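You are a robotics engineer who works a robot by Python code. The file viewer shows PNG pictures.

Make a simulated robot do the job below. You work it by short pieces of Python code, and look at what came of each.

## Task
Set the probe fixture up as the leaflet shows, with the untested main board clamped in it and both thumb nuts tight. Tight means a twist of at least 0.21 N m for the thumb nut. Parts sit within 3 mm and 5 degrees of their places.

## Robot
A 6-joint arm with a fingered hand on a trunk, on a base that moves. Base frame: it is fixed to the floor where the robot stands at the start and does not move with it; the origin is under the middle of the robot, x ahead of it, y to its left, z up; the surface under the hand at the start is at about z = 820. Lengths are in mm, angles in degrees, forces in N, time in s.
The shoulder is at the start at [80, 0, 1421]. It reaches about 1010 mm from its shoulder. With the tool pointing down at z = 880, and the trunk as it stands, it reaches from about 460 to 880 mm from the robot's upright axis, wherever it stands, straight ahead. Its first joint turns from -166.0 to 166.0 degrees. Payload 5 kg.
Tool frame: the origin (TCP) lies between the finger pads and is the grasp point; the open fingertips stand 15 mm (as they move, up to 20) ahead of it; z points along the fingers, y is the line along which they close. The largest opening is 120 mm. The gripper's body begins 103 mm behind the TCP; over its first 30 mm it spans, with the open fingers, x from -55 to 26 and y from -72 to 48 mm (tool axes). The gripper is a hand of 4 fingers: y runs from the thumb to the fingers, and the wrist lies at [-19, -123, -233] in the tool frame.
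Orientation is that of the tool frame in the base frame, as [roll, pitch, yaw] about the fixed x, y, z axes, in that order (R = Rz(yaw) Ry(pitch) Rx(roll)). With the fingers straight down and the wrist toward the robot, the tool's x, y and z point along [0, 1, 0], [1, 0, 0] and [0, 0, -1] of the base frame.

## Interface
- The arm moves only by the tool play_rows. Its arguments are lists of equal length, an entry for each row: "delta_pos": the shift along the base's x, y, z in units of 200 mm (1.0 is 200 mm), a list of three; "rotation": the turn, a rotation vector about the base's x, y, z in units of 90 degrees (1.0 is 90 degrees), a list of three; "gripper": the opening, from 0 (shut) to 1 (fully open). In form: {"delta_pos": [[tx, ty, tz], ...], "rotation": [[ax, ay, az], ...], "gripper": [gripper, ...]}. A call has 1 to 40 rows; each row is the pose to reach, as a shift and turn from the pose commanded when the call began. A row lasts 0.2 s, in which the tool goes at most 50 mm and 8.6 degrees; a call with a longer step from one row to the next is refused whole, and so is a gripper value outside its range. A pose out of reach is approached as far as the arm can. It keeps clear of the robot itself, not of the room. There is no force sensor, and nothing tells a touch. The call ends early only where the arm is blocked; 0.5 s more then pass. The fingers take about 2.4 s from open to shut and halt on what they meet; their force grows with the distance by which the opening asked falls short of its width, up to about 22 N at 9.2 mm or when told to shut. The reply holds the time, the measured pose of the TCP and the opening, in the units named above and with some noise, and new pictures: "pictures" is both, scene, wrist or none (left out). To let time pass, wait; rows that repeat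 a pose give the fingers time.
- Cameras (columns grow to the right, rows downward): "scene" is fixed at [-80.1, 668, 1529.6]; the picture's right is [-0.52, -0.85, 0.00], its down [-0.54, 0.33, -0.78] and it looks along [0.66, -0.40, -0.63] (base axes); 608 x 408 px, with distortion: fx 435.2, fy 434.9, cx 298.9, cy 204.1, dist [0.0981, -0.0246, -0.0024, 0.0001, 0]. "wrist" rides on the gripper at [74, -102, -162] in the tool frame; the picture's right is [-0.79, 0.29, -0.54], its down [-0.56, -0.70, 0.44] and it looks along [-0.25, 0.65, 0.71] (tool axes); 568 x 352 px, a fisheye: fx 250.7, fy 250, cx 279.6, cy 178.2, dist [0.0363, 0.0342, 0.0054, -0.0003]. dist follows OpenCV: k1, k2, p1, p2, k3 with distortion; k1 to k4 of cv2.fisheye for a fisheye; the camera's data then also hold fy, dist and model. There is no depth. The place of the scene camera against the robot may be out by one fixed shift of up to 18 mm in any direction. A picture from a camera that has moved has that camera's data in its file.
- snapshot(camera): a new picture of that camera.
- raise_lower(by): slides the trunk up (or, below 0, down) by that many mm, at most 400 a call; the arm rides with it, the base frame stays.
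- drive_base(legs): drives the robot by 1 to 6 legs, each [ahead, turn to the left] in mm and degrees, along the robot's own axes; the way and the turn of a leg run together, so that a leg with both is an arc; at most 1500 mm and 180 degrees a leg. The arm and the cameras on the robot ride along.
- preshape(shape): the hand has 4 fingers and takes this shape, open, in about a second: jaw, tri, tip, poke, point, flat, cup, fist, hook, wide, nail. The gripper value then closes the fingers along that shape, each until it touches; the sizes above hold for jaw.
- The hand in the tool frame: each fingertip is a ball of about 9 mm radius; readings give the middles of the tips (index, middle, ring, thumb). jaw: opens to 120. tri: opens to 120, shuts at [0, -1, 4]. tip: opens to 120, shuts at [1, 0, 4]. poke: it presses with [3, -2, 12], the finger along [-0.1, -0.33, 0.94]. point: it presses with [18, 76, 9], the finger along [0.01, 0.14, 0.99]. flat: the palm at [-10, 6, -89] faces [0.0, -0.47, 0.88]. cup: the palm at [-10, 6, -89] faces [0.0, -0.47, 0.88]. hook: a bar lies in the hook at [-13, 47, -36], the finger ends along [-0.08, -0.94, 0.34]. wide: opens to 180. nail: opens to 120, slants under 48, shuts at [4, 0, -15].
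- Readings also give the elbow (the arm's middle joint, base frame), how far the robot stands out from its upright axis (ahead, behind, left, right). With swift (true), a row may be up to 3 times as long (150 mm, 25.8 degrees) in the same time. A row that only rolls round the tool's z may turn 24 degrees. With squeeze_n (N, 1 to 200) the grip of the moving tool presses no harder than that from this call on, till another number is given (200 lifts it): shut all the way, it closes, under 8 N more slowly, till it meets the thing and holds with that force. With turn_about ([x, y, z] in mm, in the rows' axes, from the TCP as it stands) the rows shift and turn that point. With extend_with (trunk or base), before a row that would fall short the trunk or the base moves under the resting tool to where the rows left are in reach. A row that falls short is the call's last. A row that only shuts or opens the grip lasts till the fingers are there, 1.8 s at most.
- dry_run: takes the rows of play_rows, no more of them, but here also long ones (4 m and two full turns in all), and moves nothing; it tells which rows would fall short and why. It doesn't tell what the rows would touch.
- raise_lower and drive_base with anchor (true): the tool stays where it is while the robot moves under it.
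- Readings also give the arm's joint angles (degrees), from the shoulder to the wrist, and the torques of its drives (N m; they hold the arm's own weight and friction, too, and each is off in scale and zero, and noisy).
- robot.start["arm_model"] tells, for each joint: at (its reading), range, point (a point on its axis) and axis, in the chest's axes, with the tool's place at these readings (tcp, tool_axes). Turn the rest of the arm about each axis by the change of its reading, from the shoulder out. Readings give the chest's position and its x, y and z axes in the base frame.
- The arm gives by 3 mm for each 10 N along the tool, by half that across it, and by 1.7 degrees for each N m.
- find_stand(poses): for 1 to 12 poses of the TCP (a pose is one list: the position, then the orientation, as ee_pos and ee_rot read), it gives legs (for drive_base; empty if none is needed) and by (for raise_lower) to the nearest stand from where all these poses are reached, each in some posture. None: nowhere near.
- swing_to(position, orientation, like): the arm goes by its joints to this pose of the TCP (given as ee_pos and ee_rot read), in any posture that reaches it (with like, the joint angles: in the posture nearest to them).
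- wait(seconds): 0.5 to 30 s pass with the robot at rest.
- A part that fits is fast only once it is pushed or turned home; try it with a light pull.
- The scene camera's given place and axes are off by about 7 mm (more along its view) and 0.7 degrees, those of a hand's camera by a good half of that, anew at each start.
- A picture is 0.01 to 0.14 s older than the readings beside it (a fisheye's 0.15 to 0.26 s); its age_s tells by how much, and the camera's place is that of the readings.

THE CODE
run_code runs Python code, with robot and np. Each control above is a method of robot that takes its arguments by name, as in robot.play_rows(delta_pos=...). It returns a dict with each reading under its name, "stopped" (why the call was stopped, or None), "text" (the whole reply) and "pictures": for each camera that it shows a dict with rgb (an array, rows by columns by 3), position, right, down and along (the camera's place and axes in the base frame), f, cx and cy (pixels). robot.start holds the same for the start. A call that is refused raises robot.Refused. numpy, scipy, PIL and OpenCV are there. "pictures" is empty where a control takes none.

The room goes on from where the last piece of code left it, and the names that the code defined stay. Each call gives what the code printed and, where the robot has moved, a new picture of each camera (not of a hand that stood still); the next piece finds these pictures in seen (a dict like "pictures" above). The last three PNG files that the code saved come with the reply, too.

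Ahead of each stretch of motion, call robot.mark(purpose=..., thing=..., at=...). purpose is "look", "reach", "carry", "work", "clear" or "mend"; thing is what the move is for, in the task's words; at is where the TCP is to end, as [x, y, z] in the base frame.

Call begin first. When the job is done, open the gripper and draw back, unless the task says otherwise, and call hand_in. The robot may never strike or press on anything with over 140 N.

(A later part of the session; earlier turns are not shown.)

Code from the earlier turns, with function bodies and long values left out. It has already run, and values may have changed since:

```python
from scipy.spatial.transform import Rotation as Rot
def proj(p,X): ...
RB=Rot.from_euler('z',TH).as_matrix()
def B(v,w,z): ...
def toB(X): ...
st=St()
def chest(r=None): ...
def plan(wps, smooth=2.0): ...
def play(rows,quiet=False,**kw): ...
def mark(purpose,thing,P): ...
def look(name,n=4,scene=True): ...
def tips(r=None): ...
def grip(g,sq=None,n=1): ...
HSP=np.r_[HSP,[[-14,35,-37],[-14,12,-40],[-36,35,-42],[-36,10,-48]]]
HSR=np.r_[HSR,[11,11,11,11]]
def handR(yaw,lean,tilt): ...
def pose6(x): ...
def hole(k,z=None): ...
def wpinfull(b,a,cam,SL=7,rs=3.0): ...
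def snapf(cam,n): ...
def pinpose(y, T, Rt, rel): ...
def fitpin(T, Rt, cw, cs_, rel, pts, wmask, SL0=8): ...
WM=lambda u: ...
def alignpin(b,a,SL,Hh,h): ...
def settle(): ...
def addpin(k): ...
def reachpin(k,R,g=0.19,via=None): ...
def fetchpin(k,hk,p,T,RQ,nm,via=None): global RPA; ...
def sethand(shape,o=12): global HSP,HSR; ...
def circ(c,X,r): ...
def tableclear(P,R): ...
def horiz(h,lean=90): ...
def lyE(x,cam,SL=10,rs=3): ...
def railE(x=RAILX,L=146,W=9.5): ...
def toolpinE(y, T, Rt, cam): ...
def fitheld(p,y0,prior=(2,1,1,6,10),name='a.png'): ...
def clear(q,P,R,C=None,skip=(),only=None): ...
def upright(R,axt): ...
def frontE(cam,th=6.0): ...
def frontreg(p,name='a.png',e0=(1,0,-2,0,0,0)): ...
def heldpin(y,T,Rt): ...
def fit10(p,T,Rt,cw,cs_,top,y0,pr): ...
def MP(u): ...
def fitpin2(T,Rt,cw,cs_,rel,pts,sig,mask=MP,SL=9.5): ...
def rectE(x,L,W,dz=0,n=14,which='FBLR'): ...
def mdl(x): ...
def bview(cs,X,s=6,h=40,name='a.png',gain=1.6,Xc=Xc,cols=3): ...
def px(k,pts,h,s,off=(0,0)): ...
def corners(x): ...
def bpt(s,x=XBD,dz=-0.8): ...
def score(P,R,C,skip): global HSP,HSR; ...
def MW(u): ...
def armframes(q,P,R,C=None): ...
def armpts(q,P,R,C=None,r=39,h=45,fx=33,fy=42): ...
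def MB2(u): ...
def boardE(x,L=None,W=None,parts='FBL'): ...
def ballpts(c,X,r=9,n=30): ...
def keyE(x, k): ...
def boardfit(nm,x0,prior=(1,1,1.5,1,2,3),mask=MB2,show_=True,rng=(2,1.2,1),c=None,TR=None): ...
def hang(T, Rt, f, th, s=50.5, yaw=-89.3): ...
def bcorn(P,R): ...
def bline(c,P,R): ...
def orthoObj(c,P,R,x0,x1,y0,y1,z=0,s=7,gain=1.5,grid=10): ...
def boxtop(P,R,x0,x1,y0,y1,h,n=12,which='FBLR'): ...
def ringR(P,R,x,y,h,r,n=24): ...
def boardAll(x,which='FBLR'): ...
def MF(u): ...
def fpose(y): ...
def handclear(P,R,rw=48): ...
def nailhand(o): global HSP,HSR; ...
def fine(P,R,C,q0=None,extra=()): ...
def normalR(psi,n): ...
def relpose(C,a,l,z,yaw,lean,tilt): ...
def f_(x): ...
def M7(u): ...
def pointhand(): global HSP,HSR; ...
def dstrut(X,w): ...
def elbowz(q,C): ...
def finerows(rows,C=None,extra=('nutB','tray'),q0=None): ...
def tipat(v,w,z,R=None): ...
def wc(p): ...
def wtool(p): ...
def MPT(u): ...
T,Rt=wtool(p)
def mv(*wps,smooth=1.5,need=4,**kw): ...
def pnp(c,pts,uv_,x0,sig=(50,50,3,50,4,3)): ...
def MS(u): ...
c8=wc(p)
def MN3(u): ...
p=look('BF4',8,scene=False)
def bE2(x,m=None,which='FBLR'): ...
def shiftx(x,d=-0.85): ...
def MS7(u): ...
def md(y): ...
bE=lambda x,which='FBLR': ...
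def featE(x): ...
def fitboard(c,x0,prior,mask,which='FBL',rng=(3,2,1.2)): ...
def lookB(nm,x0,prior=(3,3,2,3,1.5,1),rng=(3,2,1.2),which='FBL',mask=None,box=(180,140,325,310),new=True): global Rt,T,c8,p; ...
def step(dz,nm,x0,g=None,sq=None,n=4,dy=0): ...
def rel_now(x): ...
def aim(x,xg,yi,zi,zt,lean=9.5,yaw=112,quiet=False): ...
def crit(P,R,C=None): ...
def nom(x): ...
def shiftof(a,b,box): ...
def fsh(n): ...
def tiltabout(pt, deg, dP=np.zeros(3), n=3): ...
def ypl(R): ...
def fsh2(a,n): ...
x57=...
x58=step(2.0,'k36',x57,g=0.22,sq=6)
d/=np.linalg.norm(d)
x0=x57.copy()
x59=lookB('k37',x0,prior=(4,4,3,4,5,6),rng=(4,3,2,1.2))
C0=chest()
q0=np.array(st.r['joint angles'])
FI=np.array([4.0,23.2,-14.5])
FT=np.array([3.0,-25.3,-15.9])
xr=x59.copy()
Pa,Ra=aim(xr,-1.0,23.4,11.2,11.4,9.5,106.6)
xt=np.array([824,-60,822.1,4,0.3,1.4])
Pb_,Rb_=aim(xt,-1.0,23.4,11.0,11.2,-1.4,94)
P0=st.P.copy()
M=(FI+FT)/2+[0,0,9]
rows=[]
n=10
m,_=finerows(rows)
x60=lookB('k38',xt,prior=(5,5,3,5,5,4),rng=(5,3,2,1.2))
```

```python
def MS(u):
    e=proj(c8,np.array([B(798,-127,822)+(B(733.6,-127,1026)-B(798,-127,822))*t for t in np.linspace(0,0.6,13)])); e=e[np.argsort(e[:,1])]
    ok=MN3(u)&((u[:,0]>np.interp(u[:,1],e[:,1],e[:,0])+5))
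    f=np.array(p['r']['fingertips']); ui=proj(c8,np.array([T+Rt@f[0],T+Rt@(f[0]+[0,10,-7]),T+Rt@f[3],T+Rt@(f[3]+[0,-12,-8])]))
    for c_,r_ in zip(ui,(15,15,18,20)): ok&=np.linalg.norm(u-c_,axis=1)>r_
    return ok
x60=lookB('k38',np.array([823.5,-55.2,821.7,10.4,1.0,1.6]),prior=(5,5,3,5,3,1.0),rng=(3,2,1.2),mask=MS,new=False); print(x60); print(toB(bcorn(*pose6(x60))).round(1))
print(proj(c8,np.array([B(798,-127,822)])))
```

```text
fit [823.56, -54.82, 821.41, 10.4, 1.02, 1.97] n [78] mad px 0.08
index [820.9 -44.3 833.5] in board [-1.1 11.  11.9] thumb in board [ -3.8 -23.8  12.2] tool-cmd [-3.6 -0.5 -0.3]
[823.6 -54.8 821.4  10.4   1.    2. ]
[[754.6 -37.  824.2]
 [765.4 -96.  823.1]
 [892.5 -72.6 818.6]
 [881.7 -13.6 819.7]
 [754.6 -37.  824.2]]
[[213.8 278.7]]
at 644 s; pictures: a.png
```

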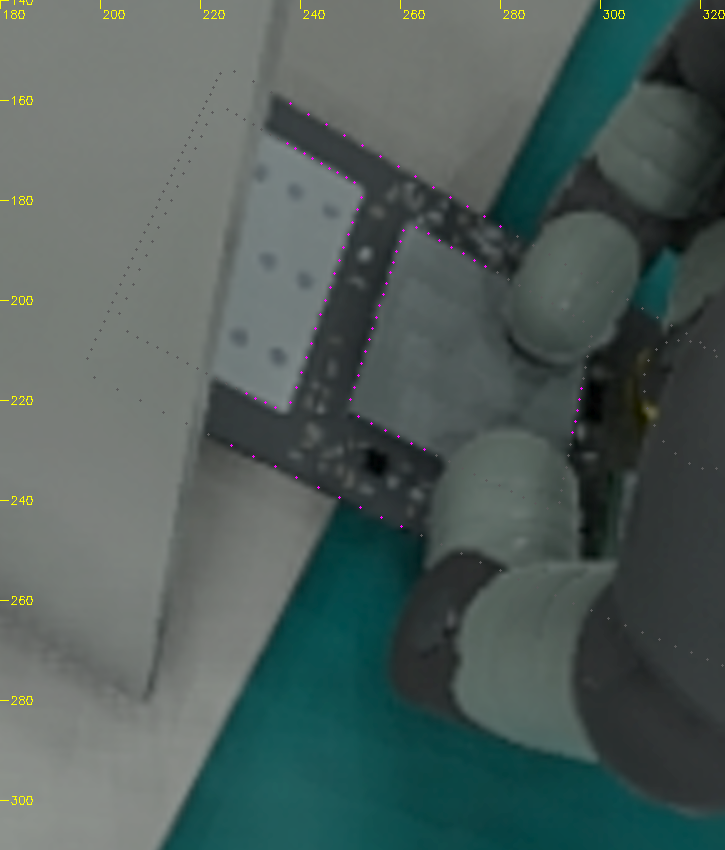

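```python
def step2(dz,nm,x0,g=None,sq=None,n=3,dy=0,prior=(3,3,3,3,4,3)):
    P0=st.P.copy(); R0=st.R.copy(); g=st.g if g is None else g; d=pose6(x0)[1][:,1].copy(); d[2]=0
    kw={} if sq is None else dict(squeeze_n=sq)
    play([(P0+(np.array([0,0,dz])+dy*d)*(i+1)/n,R0,g) for i in range(n)],**kw); settle(); tips(); print(st.r['joint torques'])
    x=lookB(nm,x0,prior=prior,mask=MS,rng=(4,3,2,1.2)); print(x); print(toB(bcorn(*pose6(x)))[:4].round(1)); return x
x61=step2(3,'k39',x60)
```

```text
t 644.8 bench [826.2 -59.1 822.2] err [-3.3 -0.5  1.9] [-0.   0.1  0. ] w 21.5 q [-26.5, 58.5, 0.0, 52.5, 29.3, -85.8, -45.2] stopped None
tips [  3.8  20.  -14.8] [  2.6 -21.  -15.9] mid [  3.2  -0.5 -15.4] gap 23.0 width 22.2
[1.52, 33.75, 0.64, 9.2, 0.96, 0.91, -0.09]
fit [824.01, -55.93, 821.79, 10.16, 1.09, 1.74] n [80] mad px 0.07
index [821.5 -41.  835.4] in board [-0.2 15.4 13.3] thumb in board [ -3.5 -25.5  14.2] tool-cmd [-3.2 -1.8 -0.2]
[824.  -55.9 821.8  10.2   1.1   1.7]
[[755.1 -37.8 824.3]
 [765.7 -96.9 823.2]
 [892.9 -74.  819.2]
 [882.3 -15.  820.4]]
at 645 s; pictures: scene, wrist, a.png
```

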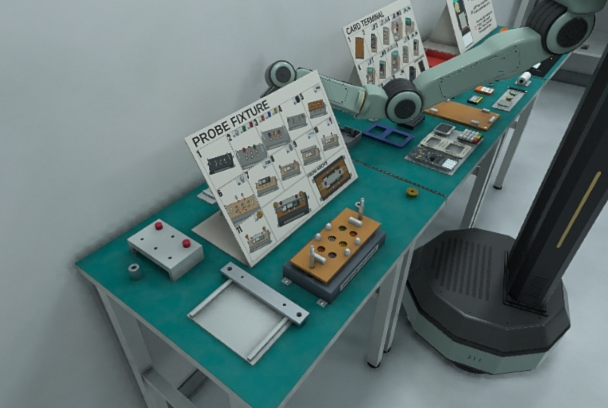

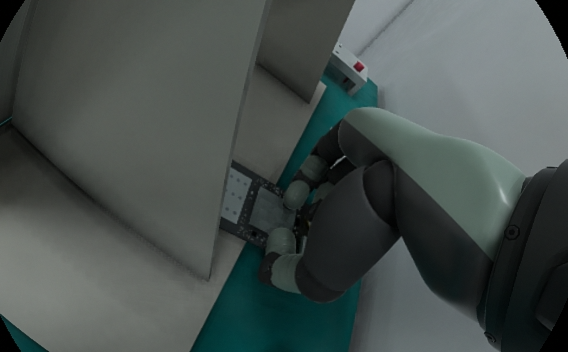

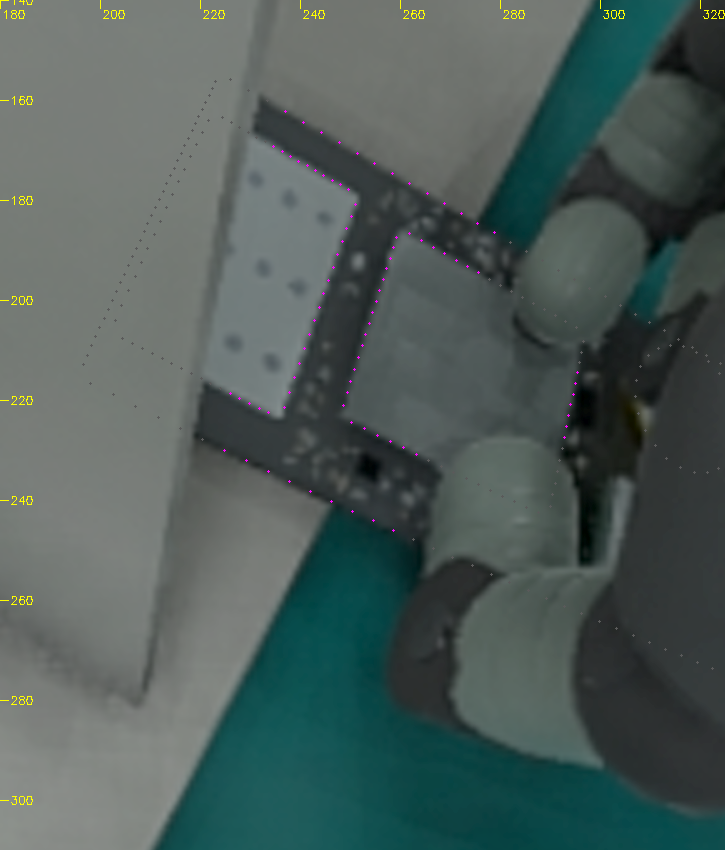

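```python
FI=np.array([1.5,35.3,-12.8]); FT=np.array([2.4,-35.6,-14.1]); nailhand(51)
xr=x61.copy()
Pa,Ra=aim(xr,0.5,33.9,12.6,12.6,-1.6,100.3); print(crit(Pa,Ra))
mark('mend','main board',Pa+[0,0,-5])
g=51/120
rows=[(st.P+[0,0,1.5],st.R.copy(),0.25),((st.P+Pa)/2+[0,0,2],Ra,0.34),(Pa+[0,0,1.5],Ra,g),(Pa,Ra,g)]
finerows(rows); play(rows); settle(); tips(); print(st.r['joint torques'])
x62=lookB('k40',xr,prior=(3,3,2,3,3,1),mask=MS); print(x62); nom(x62); fsh('k40')
```

```text
aim [829.8 -54.8 821.1] [-2.2]
((11.0, 'wall', -413), array([-22.,  34., 126.]), array([ 763., -233., 1013.]), array([ 879., -180., 1048.]), array([-26.,  62.,   0.,  44.,  33., -85., -53.]), 990)
fine: worst (11.0, 'wall', -413, 990) row 2 of 4 lowest elbow 969 q end [-26.  62.   0.  44.  33. -85. -53.]
t 646.5 bench [827.3 -54.4 821.2] err [-2.6  0.4  0.1] [0.2 0.  0.1] w 50.1 q [-25.9, 61.5, 0.0, 45.7, 33.3, -85.2, -52.9] stopped None
tips [  1.8  35.3 -12.5] [  2.1 -35.2 -13.9] mid [  2.    0.  -13.2] gap 52.5 width 50.4
[1.17, 33.63, 0.67, 9.11, 1.05, 0.84, -0.07]
fit [824.59, -54.46, 820.14, 10.08, 1.13, 1.88] n [144] mad px 0.09
index [819.5 -21.2 833.4] in board [ 0.4 33.9 12.6] thumb in board [  0.4 -36.6  12.3] tool-cmd [-2.7 -0.2 -1.8]
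[824.6 -54.5 820.1  10.1   1.1   1.9]
nominal index [ 0.7 33.9 12.9] thumb [  0.1 -37.   12.5]
k40 index [ 0.8 -0.4] idx joint [0.3 0.2] thumb [0.1 0.2] th joint [-0.5 -0.4]
at 647 s; pictures: scene, wrist, a.png
```

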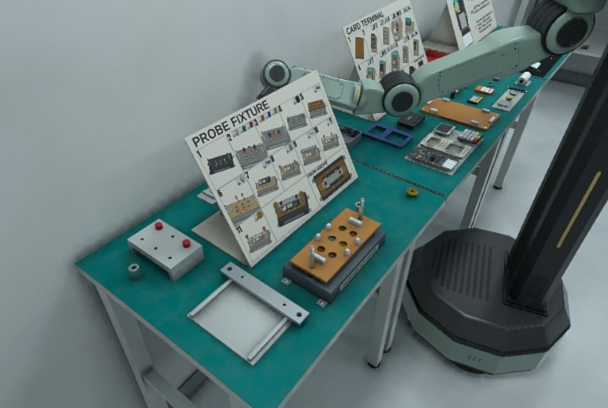

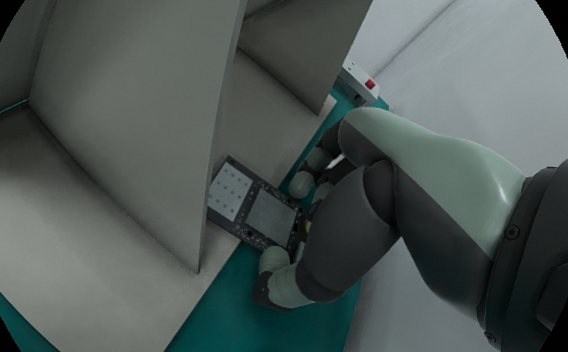

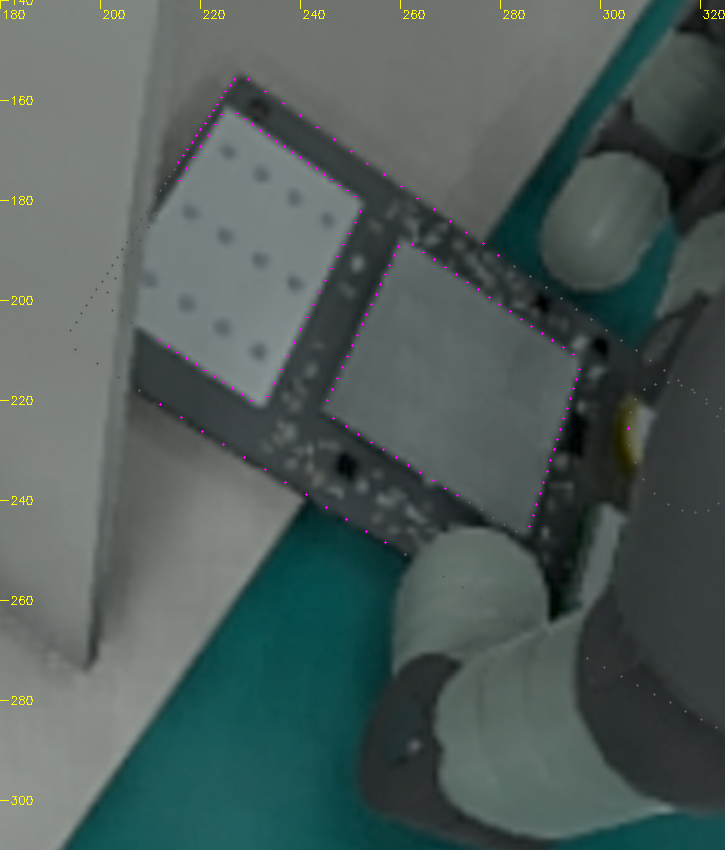

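```python
P0=st.P.copy()
mv(dict(P=P0+np.array([0,0,-4.9]),R=handR(100.3,-1.6,-2.0),v=1.7),smooth=1.0); settle(); tips(); print(st.r['joint torques'])
x63=lookB('k41',x62,prior=(3,3,2,3,4,2),mask=MS); print(x63); nom(x63); fsh2('k40','k41')
```

```text
fine: worst (11.0, 'wall', -413, 990) row 0 of 4 lowest elbow 989 q end [-26.  62.   0.  44.  33. -84. -54.]
t 648.2 bench [826.2 -54.7 821. ] err [-3.6  0.2  4.8] [-0.  -0.4  0. ] w 50.1 q [-26.1, 61.5, 0.0, 45.5, 32.6, -85.0, -52.9] stopped None
tips [  1.8  35.3 -12.5] [  2.4 -34.9 -14.9] mid [  2.1   0.2 -13.7] gap 52.2 width 50.0
[0.82, 30.16, 0.52, 6.98, 0.46, 0.47, -0.09]
fit [824.1, -55.83, 820.87, 10.0, 1.08, 1.74] n [131] mad px 0.09
index [819.3 -22.8 831.8] in board [ 0.7 33.5 10.3] thumb in board [  0.5 -36.7  11.7] tool-cmd [-2.8 -2.   1.9]
[824.1 -55.8 820.9  10.    1.1   1.7]
nominal index [ 1.  33.5 10.6] thumb [  0.5 -37.4  10.9]
k41 index [ 0.1 -0.1] thumb [ 0.7 -1. ]
at 649 s; pictures: scene, wrist, a.png
```

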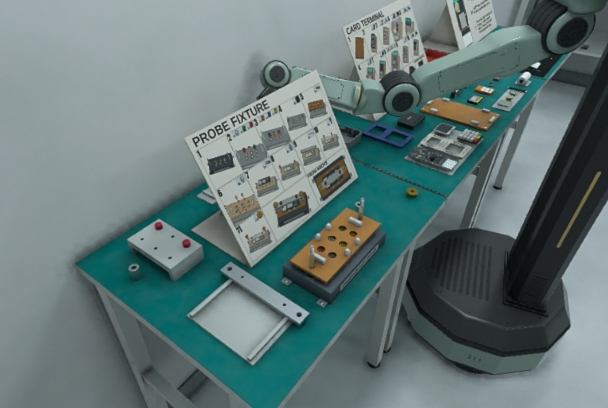

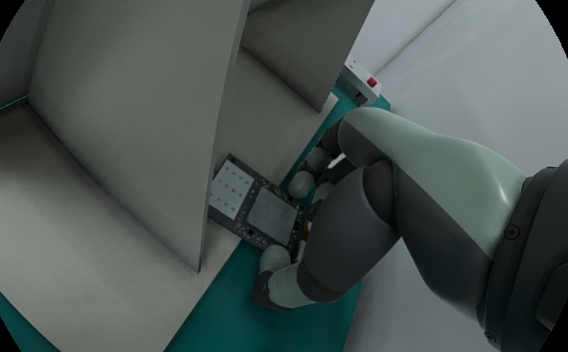

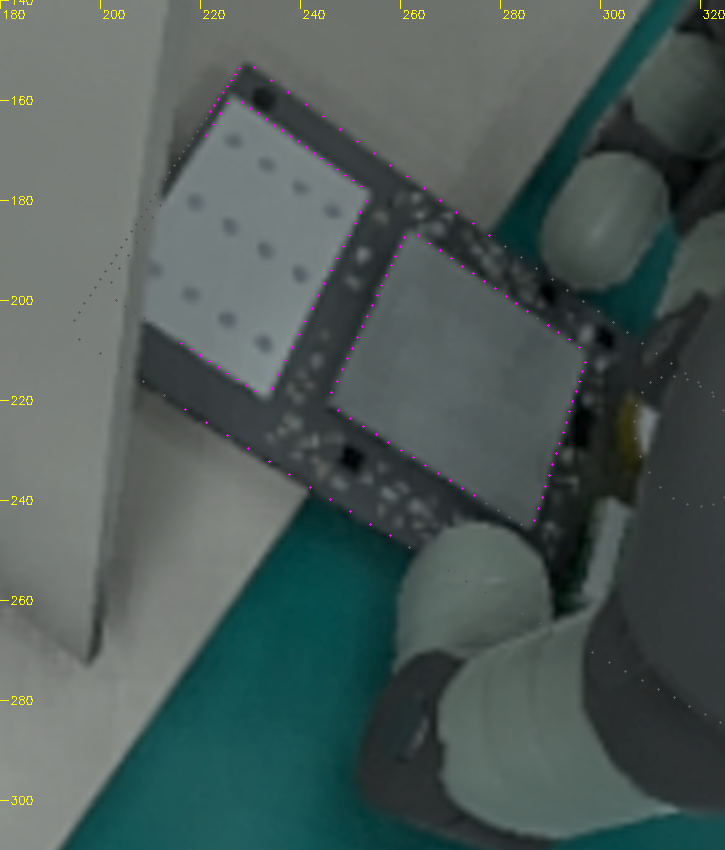

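```python
FI=np.array([3.1,30.4,-14.6]); FT=np.array([2.2,-31.2,-16.0]); nailhand(42)
P0=st.P.copy(); R0=st.R.copy(); g=42/120
rows=[(P0+[0,0,2.5],R0,st.g),(P0+[0,0,5],R0,st.g),(P0+[0,0,5],R0,g),(P0+[0,0,4],R0,g)]
finerows(rows); play(rows); settle(); tips(); print(st.r['joint torques'])
x64=lookB('k42',x62,prior=(3,3,2,3,3,1),mask=MS); print(x64); nom(x64)
```

```text
fine: worst (11.1, 'wall', -413, 991) row 0 of 4 lowest elbow 991 q end [-26.  62.   0.  44.  33. -85. -53.]
t 650.4 bench [828.1 -55.1 822.3] err [-1.7 -0.2  2.1] [ 0.1 -0.1  0.2] w 42.4 q [-26.0, 61.6, 0.0, 45.5, 32.8, -85.2, -52.9] stopped None
tips [  2.5  30.7 -13.8] [  2.5 -30.8 -16.1] mid [  2.5  -0.1 -15. ] gap 43.5 width 42.4
[1.06, 34.3, 0.54, 8.88, 1.05, 0.8, -0.07]
fit [823.97, -54.39, 820.72, 10.06, 1.33, 1.9] n [135] mad px 0.07
index [819.9 -26.3 834. ] in board [ 0.4 28.7 12.7] thumb in board [  0.7 -32.8  14.1] tool-cmd [-2.5 -0.7 -1.1]
[824.  -54.4 820.7  10.1   1.3   1.9]
nominal index [-0.2 28.4 13.4] thumb [  1.  -33.2  14. ]
at 651 s; pictures: scene, wrist, a.png
```

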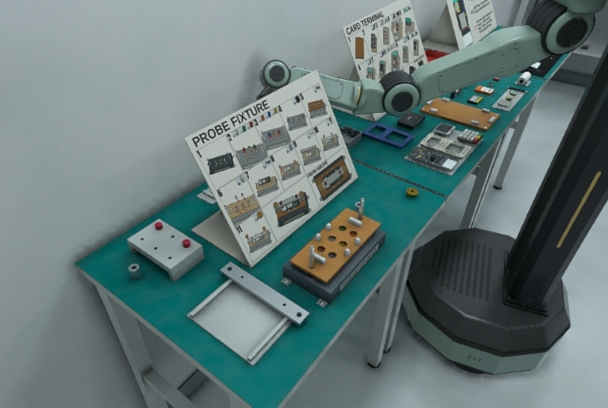

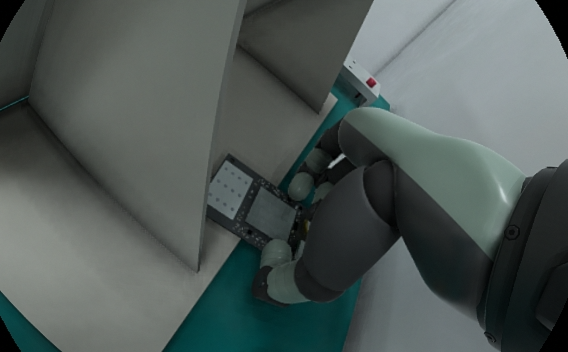

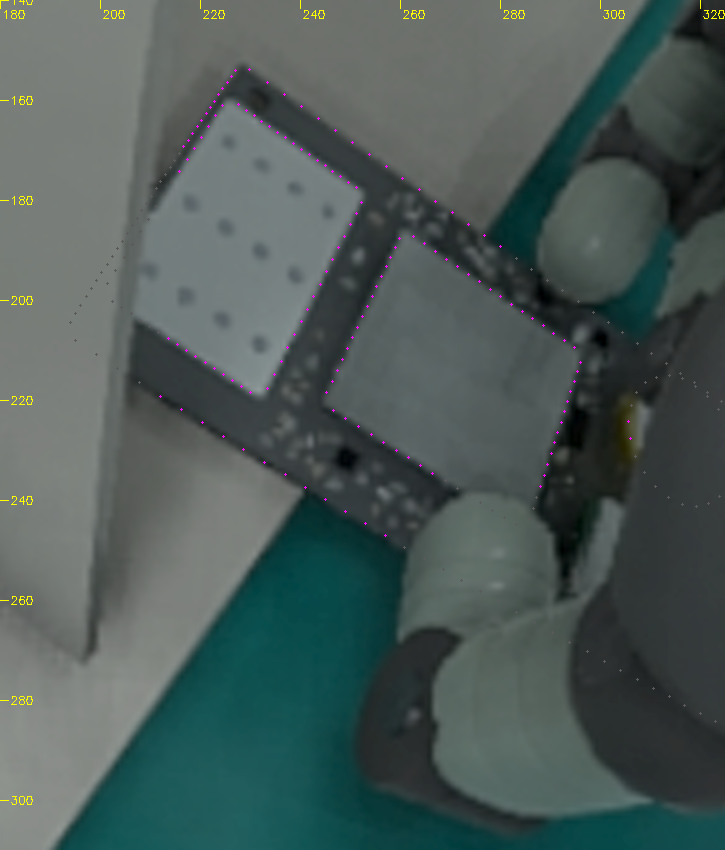

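```python
P0=st.P.copy(); d=pose6(x64)[1][:,1].copy(); d[2]=0; d/=np.linalg.norm(d)
mv(dict(P=P0+np.array([0,0,-4.6])+0.8*d,R=handR(100.3,-1.6,-1.5),v=1.6),smooth=1.0); settle(); tips(); print(st.r['joint torques'])
x65=lookB('k43',x64,prior=(3,3,2,3,4,2),mask=MS); print(x65); nom(x65); fsh2('k42','k43')
```

```text
fine: worst (11.2, 'wall', -413, 991) row 0 of 4 lowest elbow 991 q end [-26.  62.   0.  43.  32. -84. -54.]
t 652.2 bench [826.9 -54.5 818.3] err [-2.8 -0.5  2.7] [0.2 0.  0.1] w 42.1 q [-26.1, 61.7, 0.0, 44.6, 32.5, -84.9, -53.0] stopped None
tips [  2.9  29.3 -14.7] [  2.1 -30.7 -16.4] mid [  2.5  -0.7 -15.5] gap 42.0 width 41.7
[1.42, 32.27, 0.61, 8.29, 0.73, 0.61, -0.07]
fit [824.94, -53.83, 820.82, 10.03, 1.16, 1.85] n [138] mad px 0.07
index [819.9 -26.4 831. ] in board [-0.5 28.1  9.7] thumb in board [  0.5 -32.   10.8] tool-cmd [-2.3 -0.4 -0.1]
[824.9 -53.8 820.8  10.    1.2   1.8]
nominal index [-0.7 29.2  9.6] thumb [  0.4 -32.5  10.4]
k43 index [0.2 0.3] thumb [ 1.  -0.1]
at 653 s; pictures: scene, wrist, a.png
```

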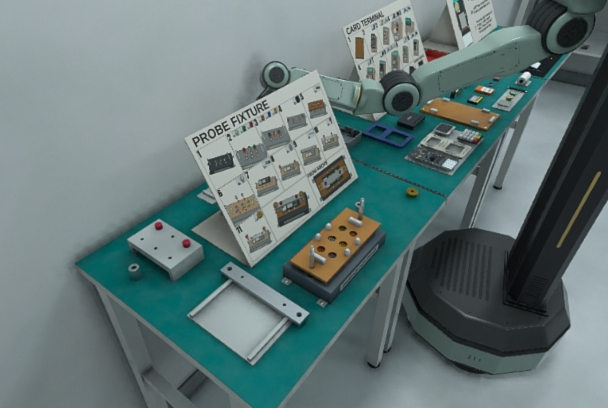

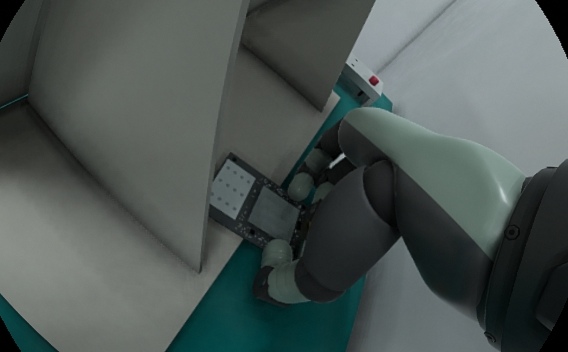

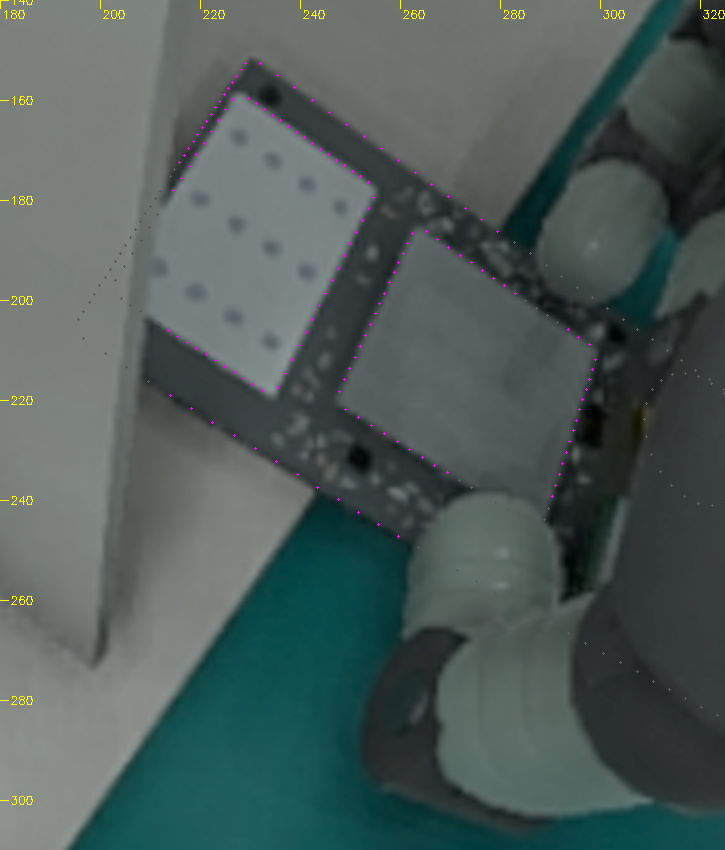

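```python
rows=tiltabout(np.array([2,-24,-6.]),0.55,dP=[0,0,-0.3],n=2); rows.append((rows[-1][0],rows[-1][1],st.g)); rows.append((rows[-1][0],rows[-1][1],0.1))
play(rows,squeeze_n=5); settle(); tips(); print(st.r['joint torques'])
x66=lookB('k44',x65,prior=(3,3,2,3,4,2),mask=MS,rng=(4,3,2,1.2)); print(x66)
```

```text
t 654.2 bench [827.1 -53.5 816.2] err [-2.6  0.6  1.2] [0.2 0.  0.1] w 31.3 q [-26.3, 62.1, 0.0, 44.1, 32.0, -84.7, -53.0] stopped None
tips [  3.9  22.8 -14.6] [  2.4 -25.5 -16. ] mid [  3.1  -1.3 -15.3] gap 30.3 width 28.8
[1.41, 31.86, 1.05, 8.46, 0.68, 0.62, -0.12]
fit [825.69, -54.91, 820.46, 10.25, 1.17, 1.9] n [129] mad px 0.08
index [820.9 -32.5 830.5] in board [-1.  23.1  9.6] thumb in board [  0.6 -25.2  10.9] tool-cmd [-1.2  0.1  0.3]
[825.7 -54.9 820.5  10.2   1.2   1.9]
at 655 s; pictures: scene, wrist, a.png
```

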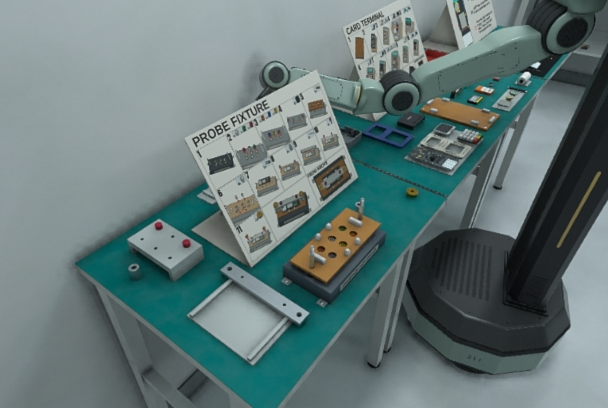

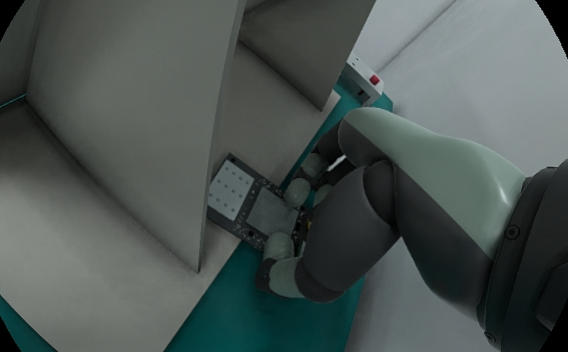

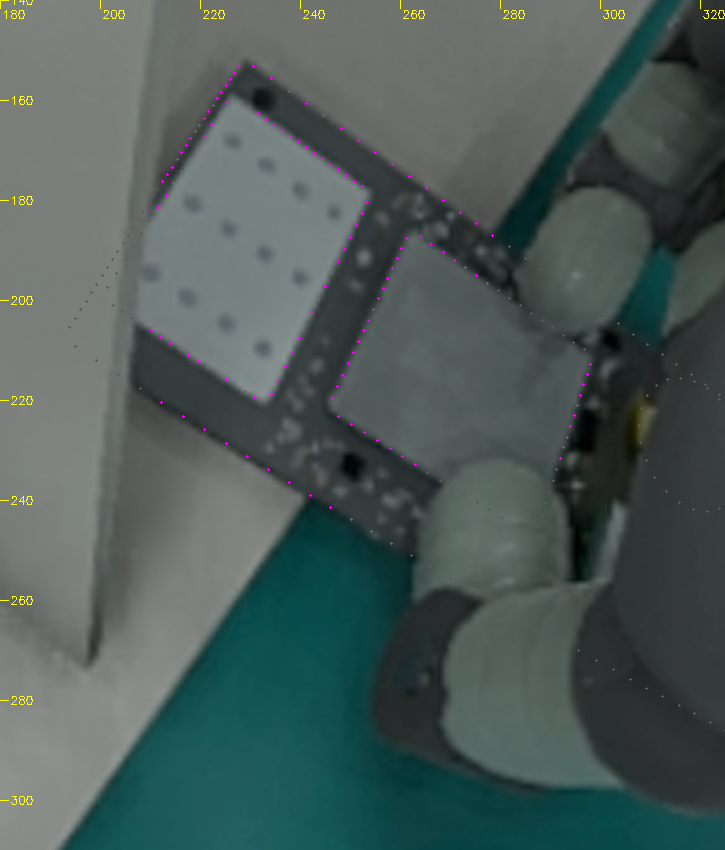

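```python
grip(0.0,sq=8); tips()
x67=step2(4.0,'k45',x66,n=2)
```

```text
t 655.4 bench [827.8 -53.3 818. ] err [-1.9  0.8  3. ] [ 0.3 -0.2 -0. ] w 28.3 q [-26.3, 62.0, 0.0, 44.3, 32.0, -84.8, -53.0] stopped None
tips [  3.9  22.8 -14.6] [  3.3 -25.2 -16.1] mid [  3.6  -1.2 -15.4] gap 30.0 width 28.3
t 656.1 bench [827.8 -54.  818.4] err [-1.9  0.1 -0.6] [ 0.3 -0.2 -0. ] w 27.2 q [-26.3, 62.0, 0.0, 44.6, 32.0, -85.1, -52.8] stopped None
tips [  3.1  23.3 -14. ] [  3.3 -25.2 -16.1] mid [  3.2  -0.9 -15.1] gap 30.5 width 27.2
[1.12, 34.8, 0.57, 9.01, 1.04, 0.83, -0.07]
fit [825.18, -55.29, 821.78, 9.7, 0.45, -0.04] n [129] mad px 0.08
index [821.1 -32.5 832.2] in board [-0.2 23.2 10.3] thumb in board [  0.1 -25.3  11.8] tool-cmd [-1.8 -0.6 -1.3]
[825.2 -55.3 821.8   9.7   0.5  -0. ]
[[756.4 -36.6 822. ]
 [766.5 -95.8 821.5]
 [894.  -74.  821.6]
 [883.9 -14.8 822.1]]
at 657 s; pictures: scene, wrist, a.png
```

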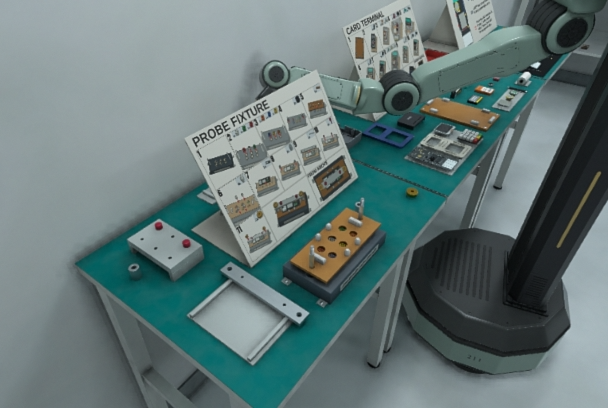

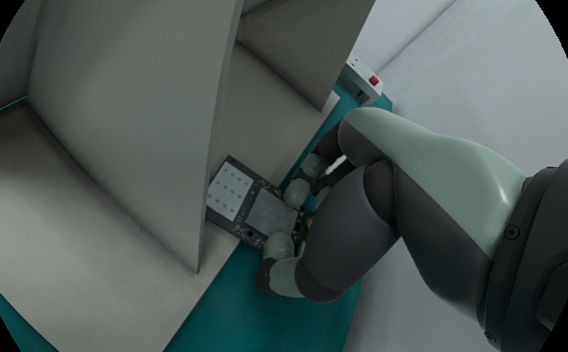

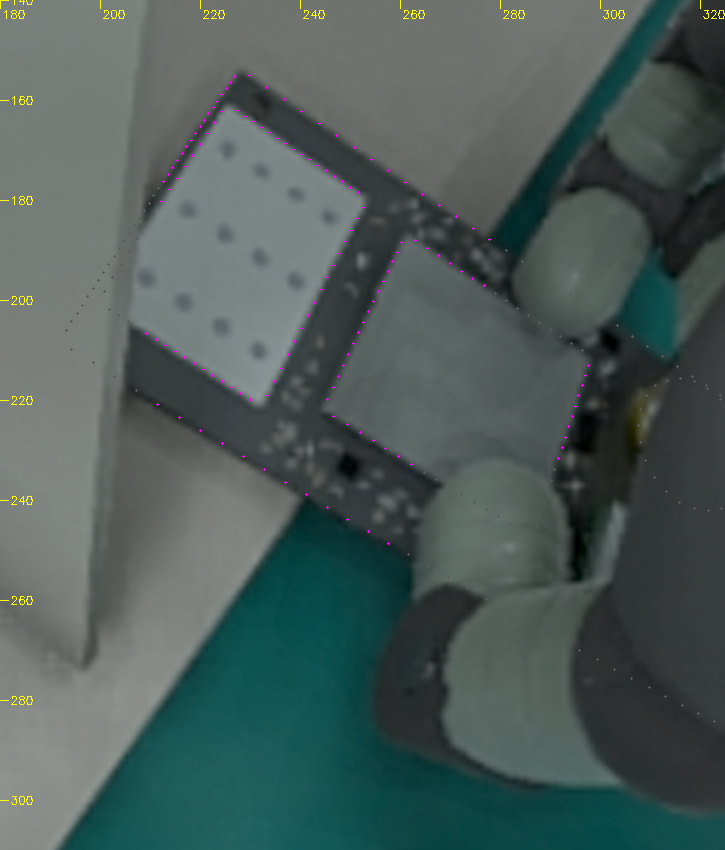

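```python
mark('carry','main board',st.P+[0,0,15])
x0=x67.copy(); x0[2]+=4.5; x0[5]=-2
x68=step2(5.0,'k46',x0,n=2,prior=(3,3,3,3,4,5))
```

```text
t 657.3 bench [827.7 -53.9 825.2] err [-2.   0.2  1.2] [ 0.3 -0.3 -0.1] w 27.2 q [-26.3, 62.4, 0.0, 44.7, 31.9, -85.5, -52.5] stopped None
tips [  3.1  23.3 -14. ] [  3.3 -25.2 -16.1] mid [  3.2  -0.9 -15.1] gap 30.5 width 27.2
[1.23, 34.29, 0.85, 9.26, 1.06, 0.82, -0.07]
fit [825.6, -54.64, 827.14, 9.79, 0.51, -0.11] n [129] mad px 0.08
index [821.5 -31.8 837.6] in board [-0.2 23.3 10.3] thumb in board [  0.1 -25.2  11.7] tool-cmd [-1.4  0.2 -1. ]
[825.6 -54.6 827.1   9.8   0.5  -0.1]
[[756.8 -36.1 827.3]
 [767.  -95.2 826.7]
 [894.4 -73.2 827. ]
 [884.2 -14.1 827.5]]
at 658 s; pictures: scene, wrist, a.png
```

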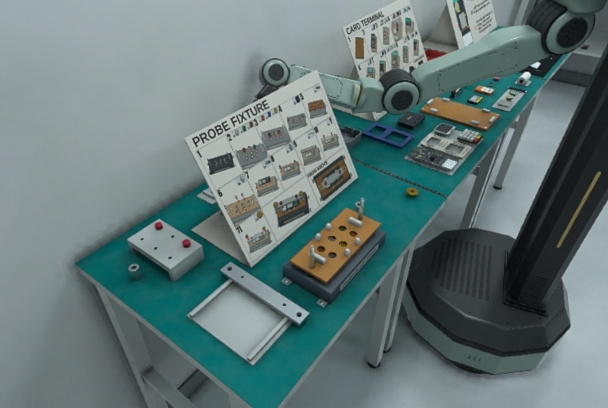

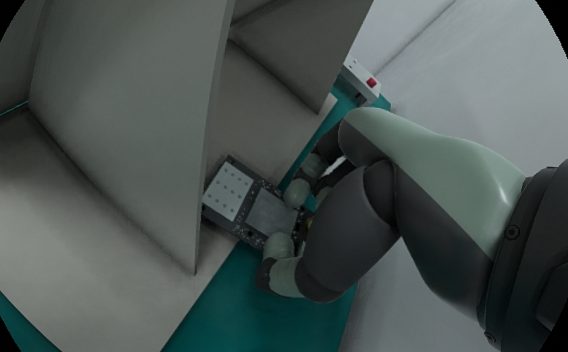

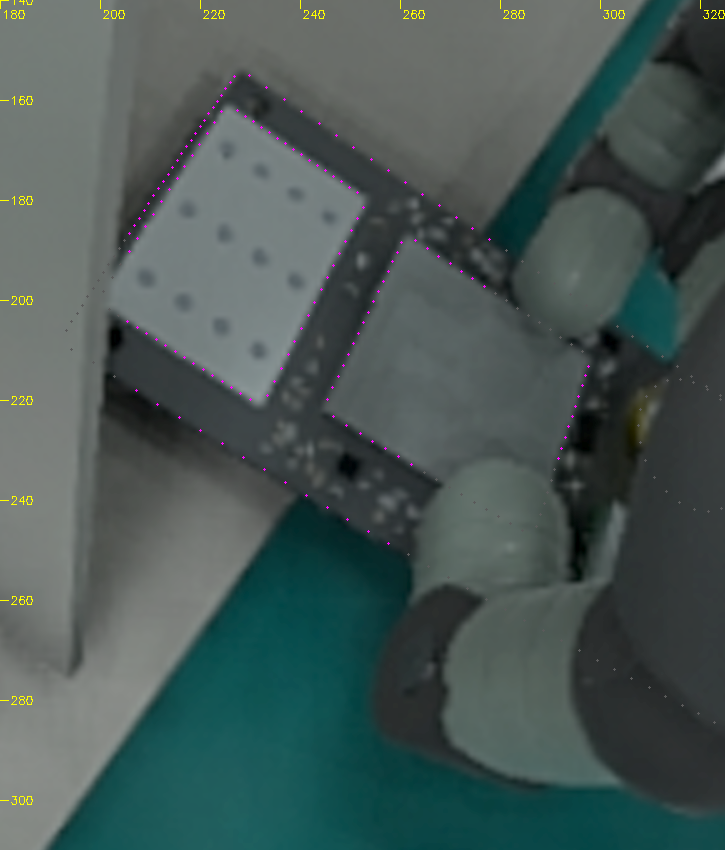

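```python
Pb,Rb=pose6(x68); HB_P=Rt.T@(Pb-T); HB_R=Rt.T@Rb; print(HB_P,HB_R.round(3))
nailhand(29)
_b=np.array([[x_,y_,0] for x_ in np.linspace(-63,63,9) for y_ in (-28,28)]+[[x_,y_,0] for x_ in (-63,63) for y_ in (-10,10)])
HSP=np.r_[HSP,HB_P+_b@HB_R.T]; HSR=np.r_[HSR,np.full(len(_b),2.5)]
C0=chest(); q0=np.array(st.r['joint angles'])
W_=[(830,-56,850,100),(852,-70,880,94),(853,-130,890,90),(850,-200,890,88),(840,-280,890,85),(740,-290,890,80),(640,-285,890,70),(540,-240,895,50),(490,-120,930,25),(490,0,960,5),(490,70,900,1.6),(490,70,870,1.6)]
for w_ in W_:
    out=[]
    for cz in (1147,1220,1300,1380):
        C=C0.copy(); C[2,3]=cz; a=fine(B(*w_[:3]),handR(w_[3],-1.6,-1),C,q0=q0,extra=('nutB','tray','neigh','nutA','greyA'))
        out.append('%4d%-5s e%4d %s'%(a[0],a[1],elbowz(a[3],C)[2],np.round(a[3][[0,1,3,4,5,6]]).astype(int)))
    print(w_,' | '.join(out))
```

```text
[ 2.9 -0.1 -4. ] [[-1. -0.  0.]
 [-0.  1.  0.]
 [-0.  0. -1.]]
(830, -56, 850, 100)   12wall  e1002 [-26  64  46  32 -88 -51] |   11leaf  e1056 [-26  61  40  32 -80 -56] |    7leaf  e1153 [-26  64  21  35 -67 -65] |  -80reach e1220 [-26  62  13  38 -58 -72]
(852, -70, 880, 94)    3wall  e1006 [-24  65  50  30 -90 -45] |    3wall  e1052 [-24  60  46  30 -83 -49] |    4wall  e1122 [-24  59  36  32 -73 -55] |  -64reach e1233 [-24  63  13  36 -57 -67]
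(853, -130, 890, 90)    9sR    e 958 [-21  57  68  30 -99 -40] |    9sR    e 999 [-21  52  65  30 -92 -43] |    9sR    e1056 [-21  48  59  30 -84 -48] |    9sR    e1128 [-21  47  49  31 -73 -55]
(850, -200, 890, 88)    2neigh e 919 [ -16   51   82   32 -106  -37] |   21wall  e 959 [ -16   45   80   31 -100  -42] |   21wall  e1013 [-16  40  75  31 -91 -47] |   22wall  e1079 [-16  37  66  31 -82 -53]
(840, -280, 890, 85)  -51reach e 884 [ -10   45   95   36 -114  -35] |    5neigh e 923 [ -10   38   94   34 -107  -40] |   38wall  e 977 [-10  32  89  32 -98 -46] |   38wall  e1041 [-10  29  81  32 -89 -52]
(740, -290, 890, 80)  -58reach e 837 [ -15   35  117   33 -121  -22] |  -50reach e 875 [ -15   27  115   30 -112  -28] |   10neigh e 930 [ -15   20  110   29 -102  -34] |   35leaf  e 996 [-15  15 103  28 -91 -40]
(640, -285, 890, 70)  -64reach e 807 [ -27   28  134   21 -126   -7] |  -52reach e 845 [ -27   18  132   19 -114  -12] |    0neigh e 903 [ -27    9  127   17 -101  -17] |   22leaf  e 975 [-27   3 119  17 -87 -21]
(540, -240, 895, 50)  -67reach e 803 [ -51   27  140  -13 -129    7] |  -53reach e 839 [ -51   16  137  -11 -116   11] |    0neigh e 898 [ -51    6  132  -10 -101   14] |   47neigh e 972 [-51  -1 124 -10 -86  17]
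(490, -120, 930, 25)  -64reach e 865 [ -69   41  115  -41 -126   28] |  -57reach e 897 [ -69   33  114  -37 -119   35] |   43neigh e 945 [ -69   25  111  -34 -110   43] |   82greyA e1006 [ -69   18  105  -33 -100   49]
(490, 0, 960, 5)  -58reach e 970 [ -72   59   78  -45 -121   55] |  -54reach e1001 [ -72   52   78  -43 -116   60] |  113greyA e1045 [ -72   46   75  -40 -110   67] |  113greyA e1102 [ -72   42   70  -39 -102   73]
(490, 70, 900, 1.6)  102greyA e1013 [ -72   65   51  -40 -108   72] |  102greyA e1055 [ -72   61   48  -39 -102   77] |  102greyA e1117 [-72  58  41 -38 -94  84] |  -52reach e1233 [-72  64  15 -39 -79  96]
(490, 70, 870, 1.6)   91greyA e 998 [ -72   63   50  -40 -106   74] |   91greyA e1046 [ -72   59   46  -39 -100   80] |   91greyA e1118 [-72  58  35 -38 -90  87] |  -65reach e1227 [-72  63  13 -39 -76  99]
at 658 s; pictures: none, as the robot has not moved
```

```python
def path(wl,**kw): return [dict(P=B(*w_[:3]),R=handR(*w_[3:6]),**kw) for w_ in wl]
W1=[(833,-56,842,99,0,-1),(845,-64,872,95,1.5,-1),(856,-90,895,92,2,-1),(858,-130,900,90,2,-1),(852,-165,900,89,0,-1)]
rows=plan(path(W1,v=16,w=3),2.5)
q=np.array(st.r['joint angles'])
for P,R,g in rows:
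    a=fine(P,R,chest(),q0=q,extra=('nutB','tray','neigh')); q=a[3]; print(toB(P).round(0),a[:3],round(elbowz(q,chest())[2]))
for cz in (1200,1260,1320):
    C=chest(); C[2,3]=cz; print(cz,fine(rows[-1][0],rows[-1][1],C,q0=q,extra=('nutB','tray','neigh')))
```

```text
[830. -54. 827.] (12.9, 'wall', -413) 996
[832. -56. 836.] (15.3, 'wall', -413) 993
[837. -58. 850.] (14.4, 'leaf', 21) 991
[842. -63. 864.] (7.4, 'leaf', 21) 990
[847. -70. 876.] (2.3, 'leaf', 21) 988
[852. -80. 886.] (-1.8, 'leaf', 21) 985
[855. -93. 893.] (-4.7, 'leaf', 21) 979
[ 857. -108.  897.] (-4.1, 'leaf', 21) 970
[ 857. -123.  899.] (6.1, 'leaf', 21) 961
[ 856. -138.  900.] (14.0, 'sR', 43) 953
[ 854. -153.  900.] (12.7, 'sR', 25) 945
[ 853. -162.  900.] (11.7, 'sR', 25) 940
[ 852. -165.  900.] (12.2, 'sR', 25) 939
1200 (12.2, 'sR', 25, array([-18.9,  49.7,   0. ,  75.6,  29.8, -98.7, -41.2]))
1260 (12.2, 'sR', 25, array([-18.9,  45.6,   0. ,  72.8,  29.4, -92.8, -44.5]))
1320 (12.2, 'sR', 25, array([-18.9,  42.6,   0. ,  68.3,  29.5, -86.1, -48.3]))
at 658 s; pictures: none, as the robot has not moved
```

```python
from scipy.optimize import minimize
q=np.array(st.r['joint angles']); C0=chest(); u=np.array([835,838,98,1.]); WO=[]
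for w_ in (-58,-75,-95,-115,-135,-155,-175):
    up=u.copy()
    def f_(u):
        a=fine(B(u[0],w_,u[1]),handR(u[2],u[3],-1),C0,q0=q,extra=('nutB','tray','neigh')); return -min(a[0],14)+0.003*((u-up)**2*[1,.5,2,2]).sum()+0.05*max(0,845-u[1])**2*(w_<-60)+0.02*u[3]**2
    best=None
    for s0 in (up,np.array([862,856,90,3.]),np.array([855,880,88,0.])):
        r_=minimize(f_,s0,method='Nelder-Mead',options=dict(xatol=0.3,fatol=0.05,maxfev=300,initial_simplex=s0+np.r_[np.zeros((1,4)),np.diag([6,8,-4,2.])]))
        if best is None or r_.fun<best.fun: best=r_
    u=best.x; a=fine(B(u[0],w_,u[1]),handR(u[2],u[3],-1),C0,q0=q,extra=('nutB','tray','neigh')); print(w_,u.round(1),a[:3],round(elbowz(a[3],C0)[2]))
```

```text
-58 [834.9 837.8  98.    0.2] (18.9, 'wall', -413) 986
-75 [837.8 844.6  94.4  -0.8] (14.0, 'leaf', 21) 970
-95 [864.1 871.2  93.3   3.4] (13.4, 'sR', 24) 972
-115 [864.3 875.8  91.3   2.3] (14.0, 'wall', 41) 960
-135 [863.9 875.8  90.    1.4] (14.0, 'sR', 43) 948
-155 [863.3 879.6  89.3   0.8] (14.0, 'wall', -415) 939
-175 [862.8 890.6  89.3   0.6] (14.0, 'wall', -415) 935
at 658 s; pictures: none, as the robot has not moved
```

```python
W1=[(836,-59,840,97.5,0.3,-1),(850,-76,856,94.5,2,-1),(864,-97,872,93,3.2,-1),(864.3,-135,876,90,1.5,-1),(863,-158,881,89.3,0.8,-1),(858,-180,892,88.5,0.3,-1)]
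mark('carry','main board',B(490,70,872))
mv(*path(W1,v=15,w=3),smooth=2.5,need=7); settle(); tips()
def heldlook(nm,which='FBL',mask=None):
    global c8,T,Rt,p
    p=look(nm,8,scene=False); c8=wc(p); T,Rt=wtool(p)
    Pb=T+Rt@HB_P; Rb=Rt@HB_R; x0=np.r_[toB(Pb),Rot.from_matrix(RB.T@Rb).as_euler('ZXY',degrees=True)]
    x=lookB(nm,x0,prior=(3,3,3,3,4,5),mask=mask or MH,new=False,which=which); Pb,Rb=pose6(x)
    print('in tool',(Rt.T@(Pb-T)).round(2),'turned',Rot.from_matrix(HB_R.T@Rt.T@Rb).as_rotvec(degrees=True).round(2)); return x
def MH(u):
    ok=MN3(u); f=np.array(p['r']['fingertips']); ui=proj(c8,np.array([T+Rt@f[0],T+Rt@(f[0]+[0,10,-7]),T+Rt@f[3],T+Rt@(f[3]+[0,-12,-8])]))
    for c_,r_ in zip(ui,(15,15,18,20)): ok&=np.linalg.norm(u-c_,axis=1)>r_
    return ok
x69=heldlook('k47')
```

```text
fine: worst (7.9, 'sR', 24, 971) row 5 of 14 lowest elbow 930 q end [ -18.   53.    0.   78.   31. -104.  -39.]
t 661.1 bench [ 855.  -180.6  892.8] err [-3.  -0.6  0.8] [ 0.1 -0.2  0.2] w 27.2 q [-17.8, 52.5, 0.0, 78.9, 30.4, -104.0, -38.9] stopped None
tips [  4.5  22.7 -14.8] [  3.3 -25.2 -16.1] mid [  3.9  -1.2 -15.5] gap 29.9 width 28.1
fit [853.98, -181.57, 895.91, -1.8, 2.01, -2.74] n [164] mad px 0.08
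index [ 852.7 -158.7  906.7] in board [-1.6 23.2 10. ] thumb in board [  0.1 -24.7  12.2] tool-cmd [-1.2 -1.2 -0.5]
in tool [ 2.7 -0.3 -4.4] turned [ 1.8 -0.8  0.1]
at 662 s; pictures: scene, wrist, a.png
```

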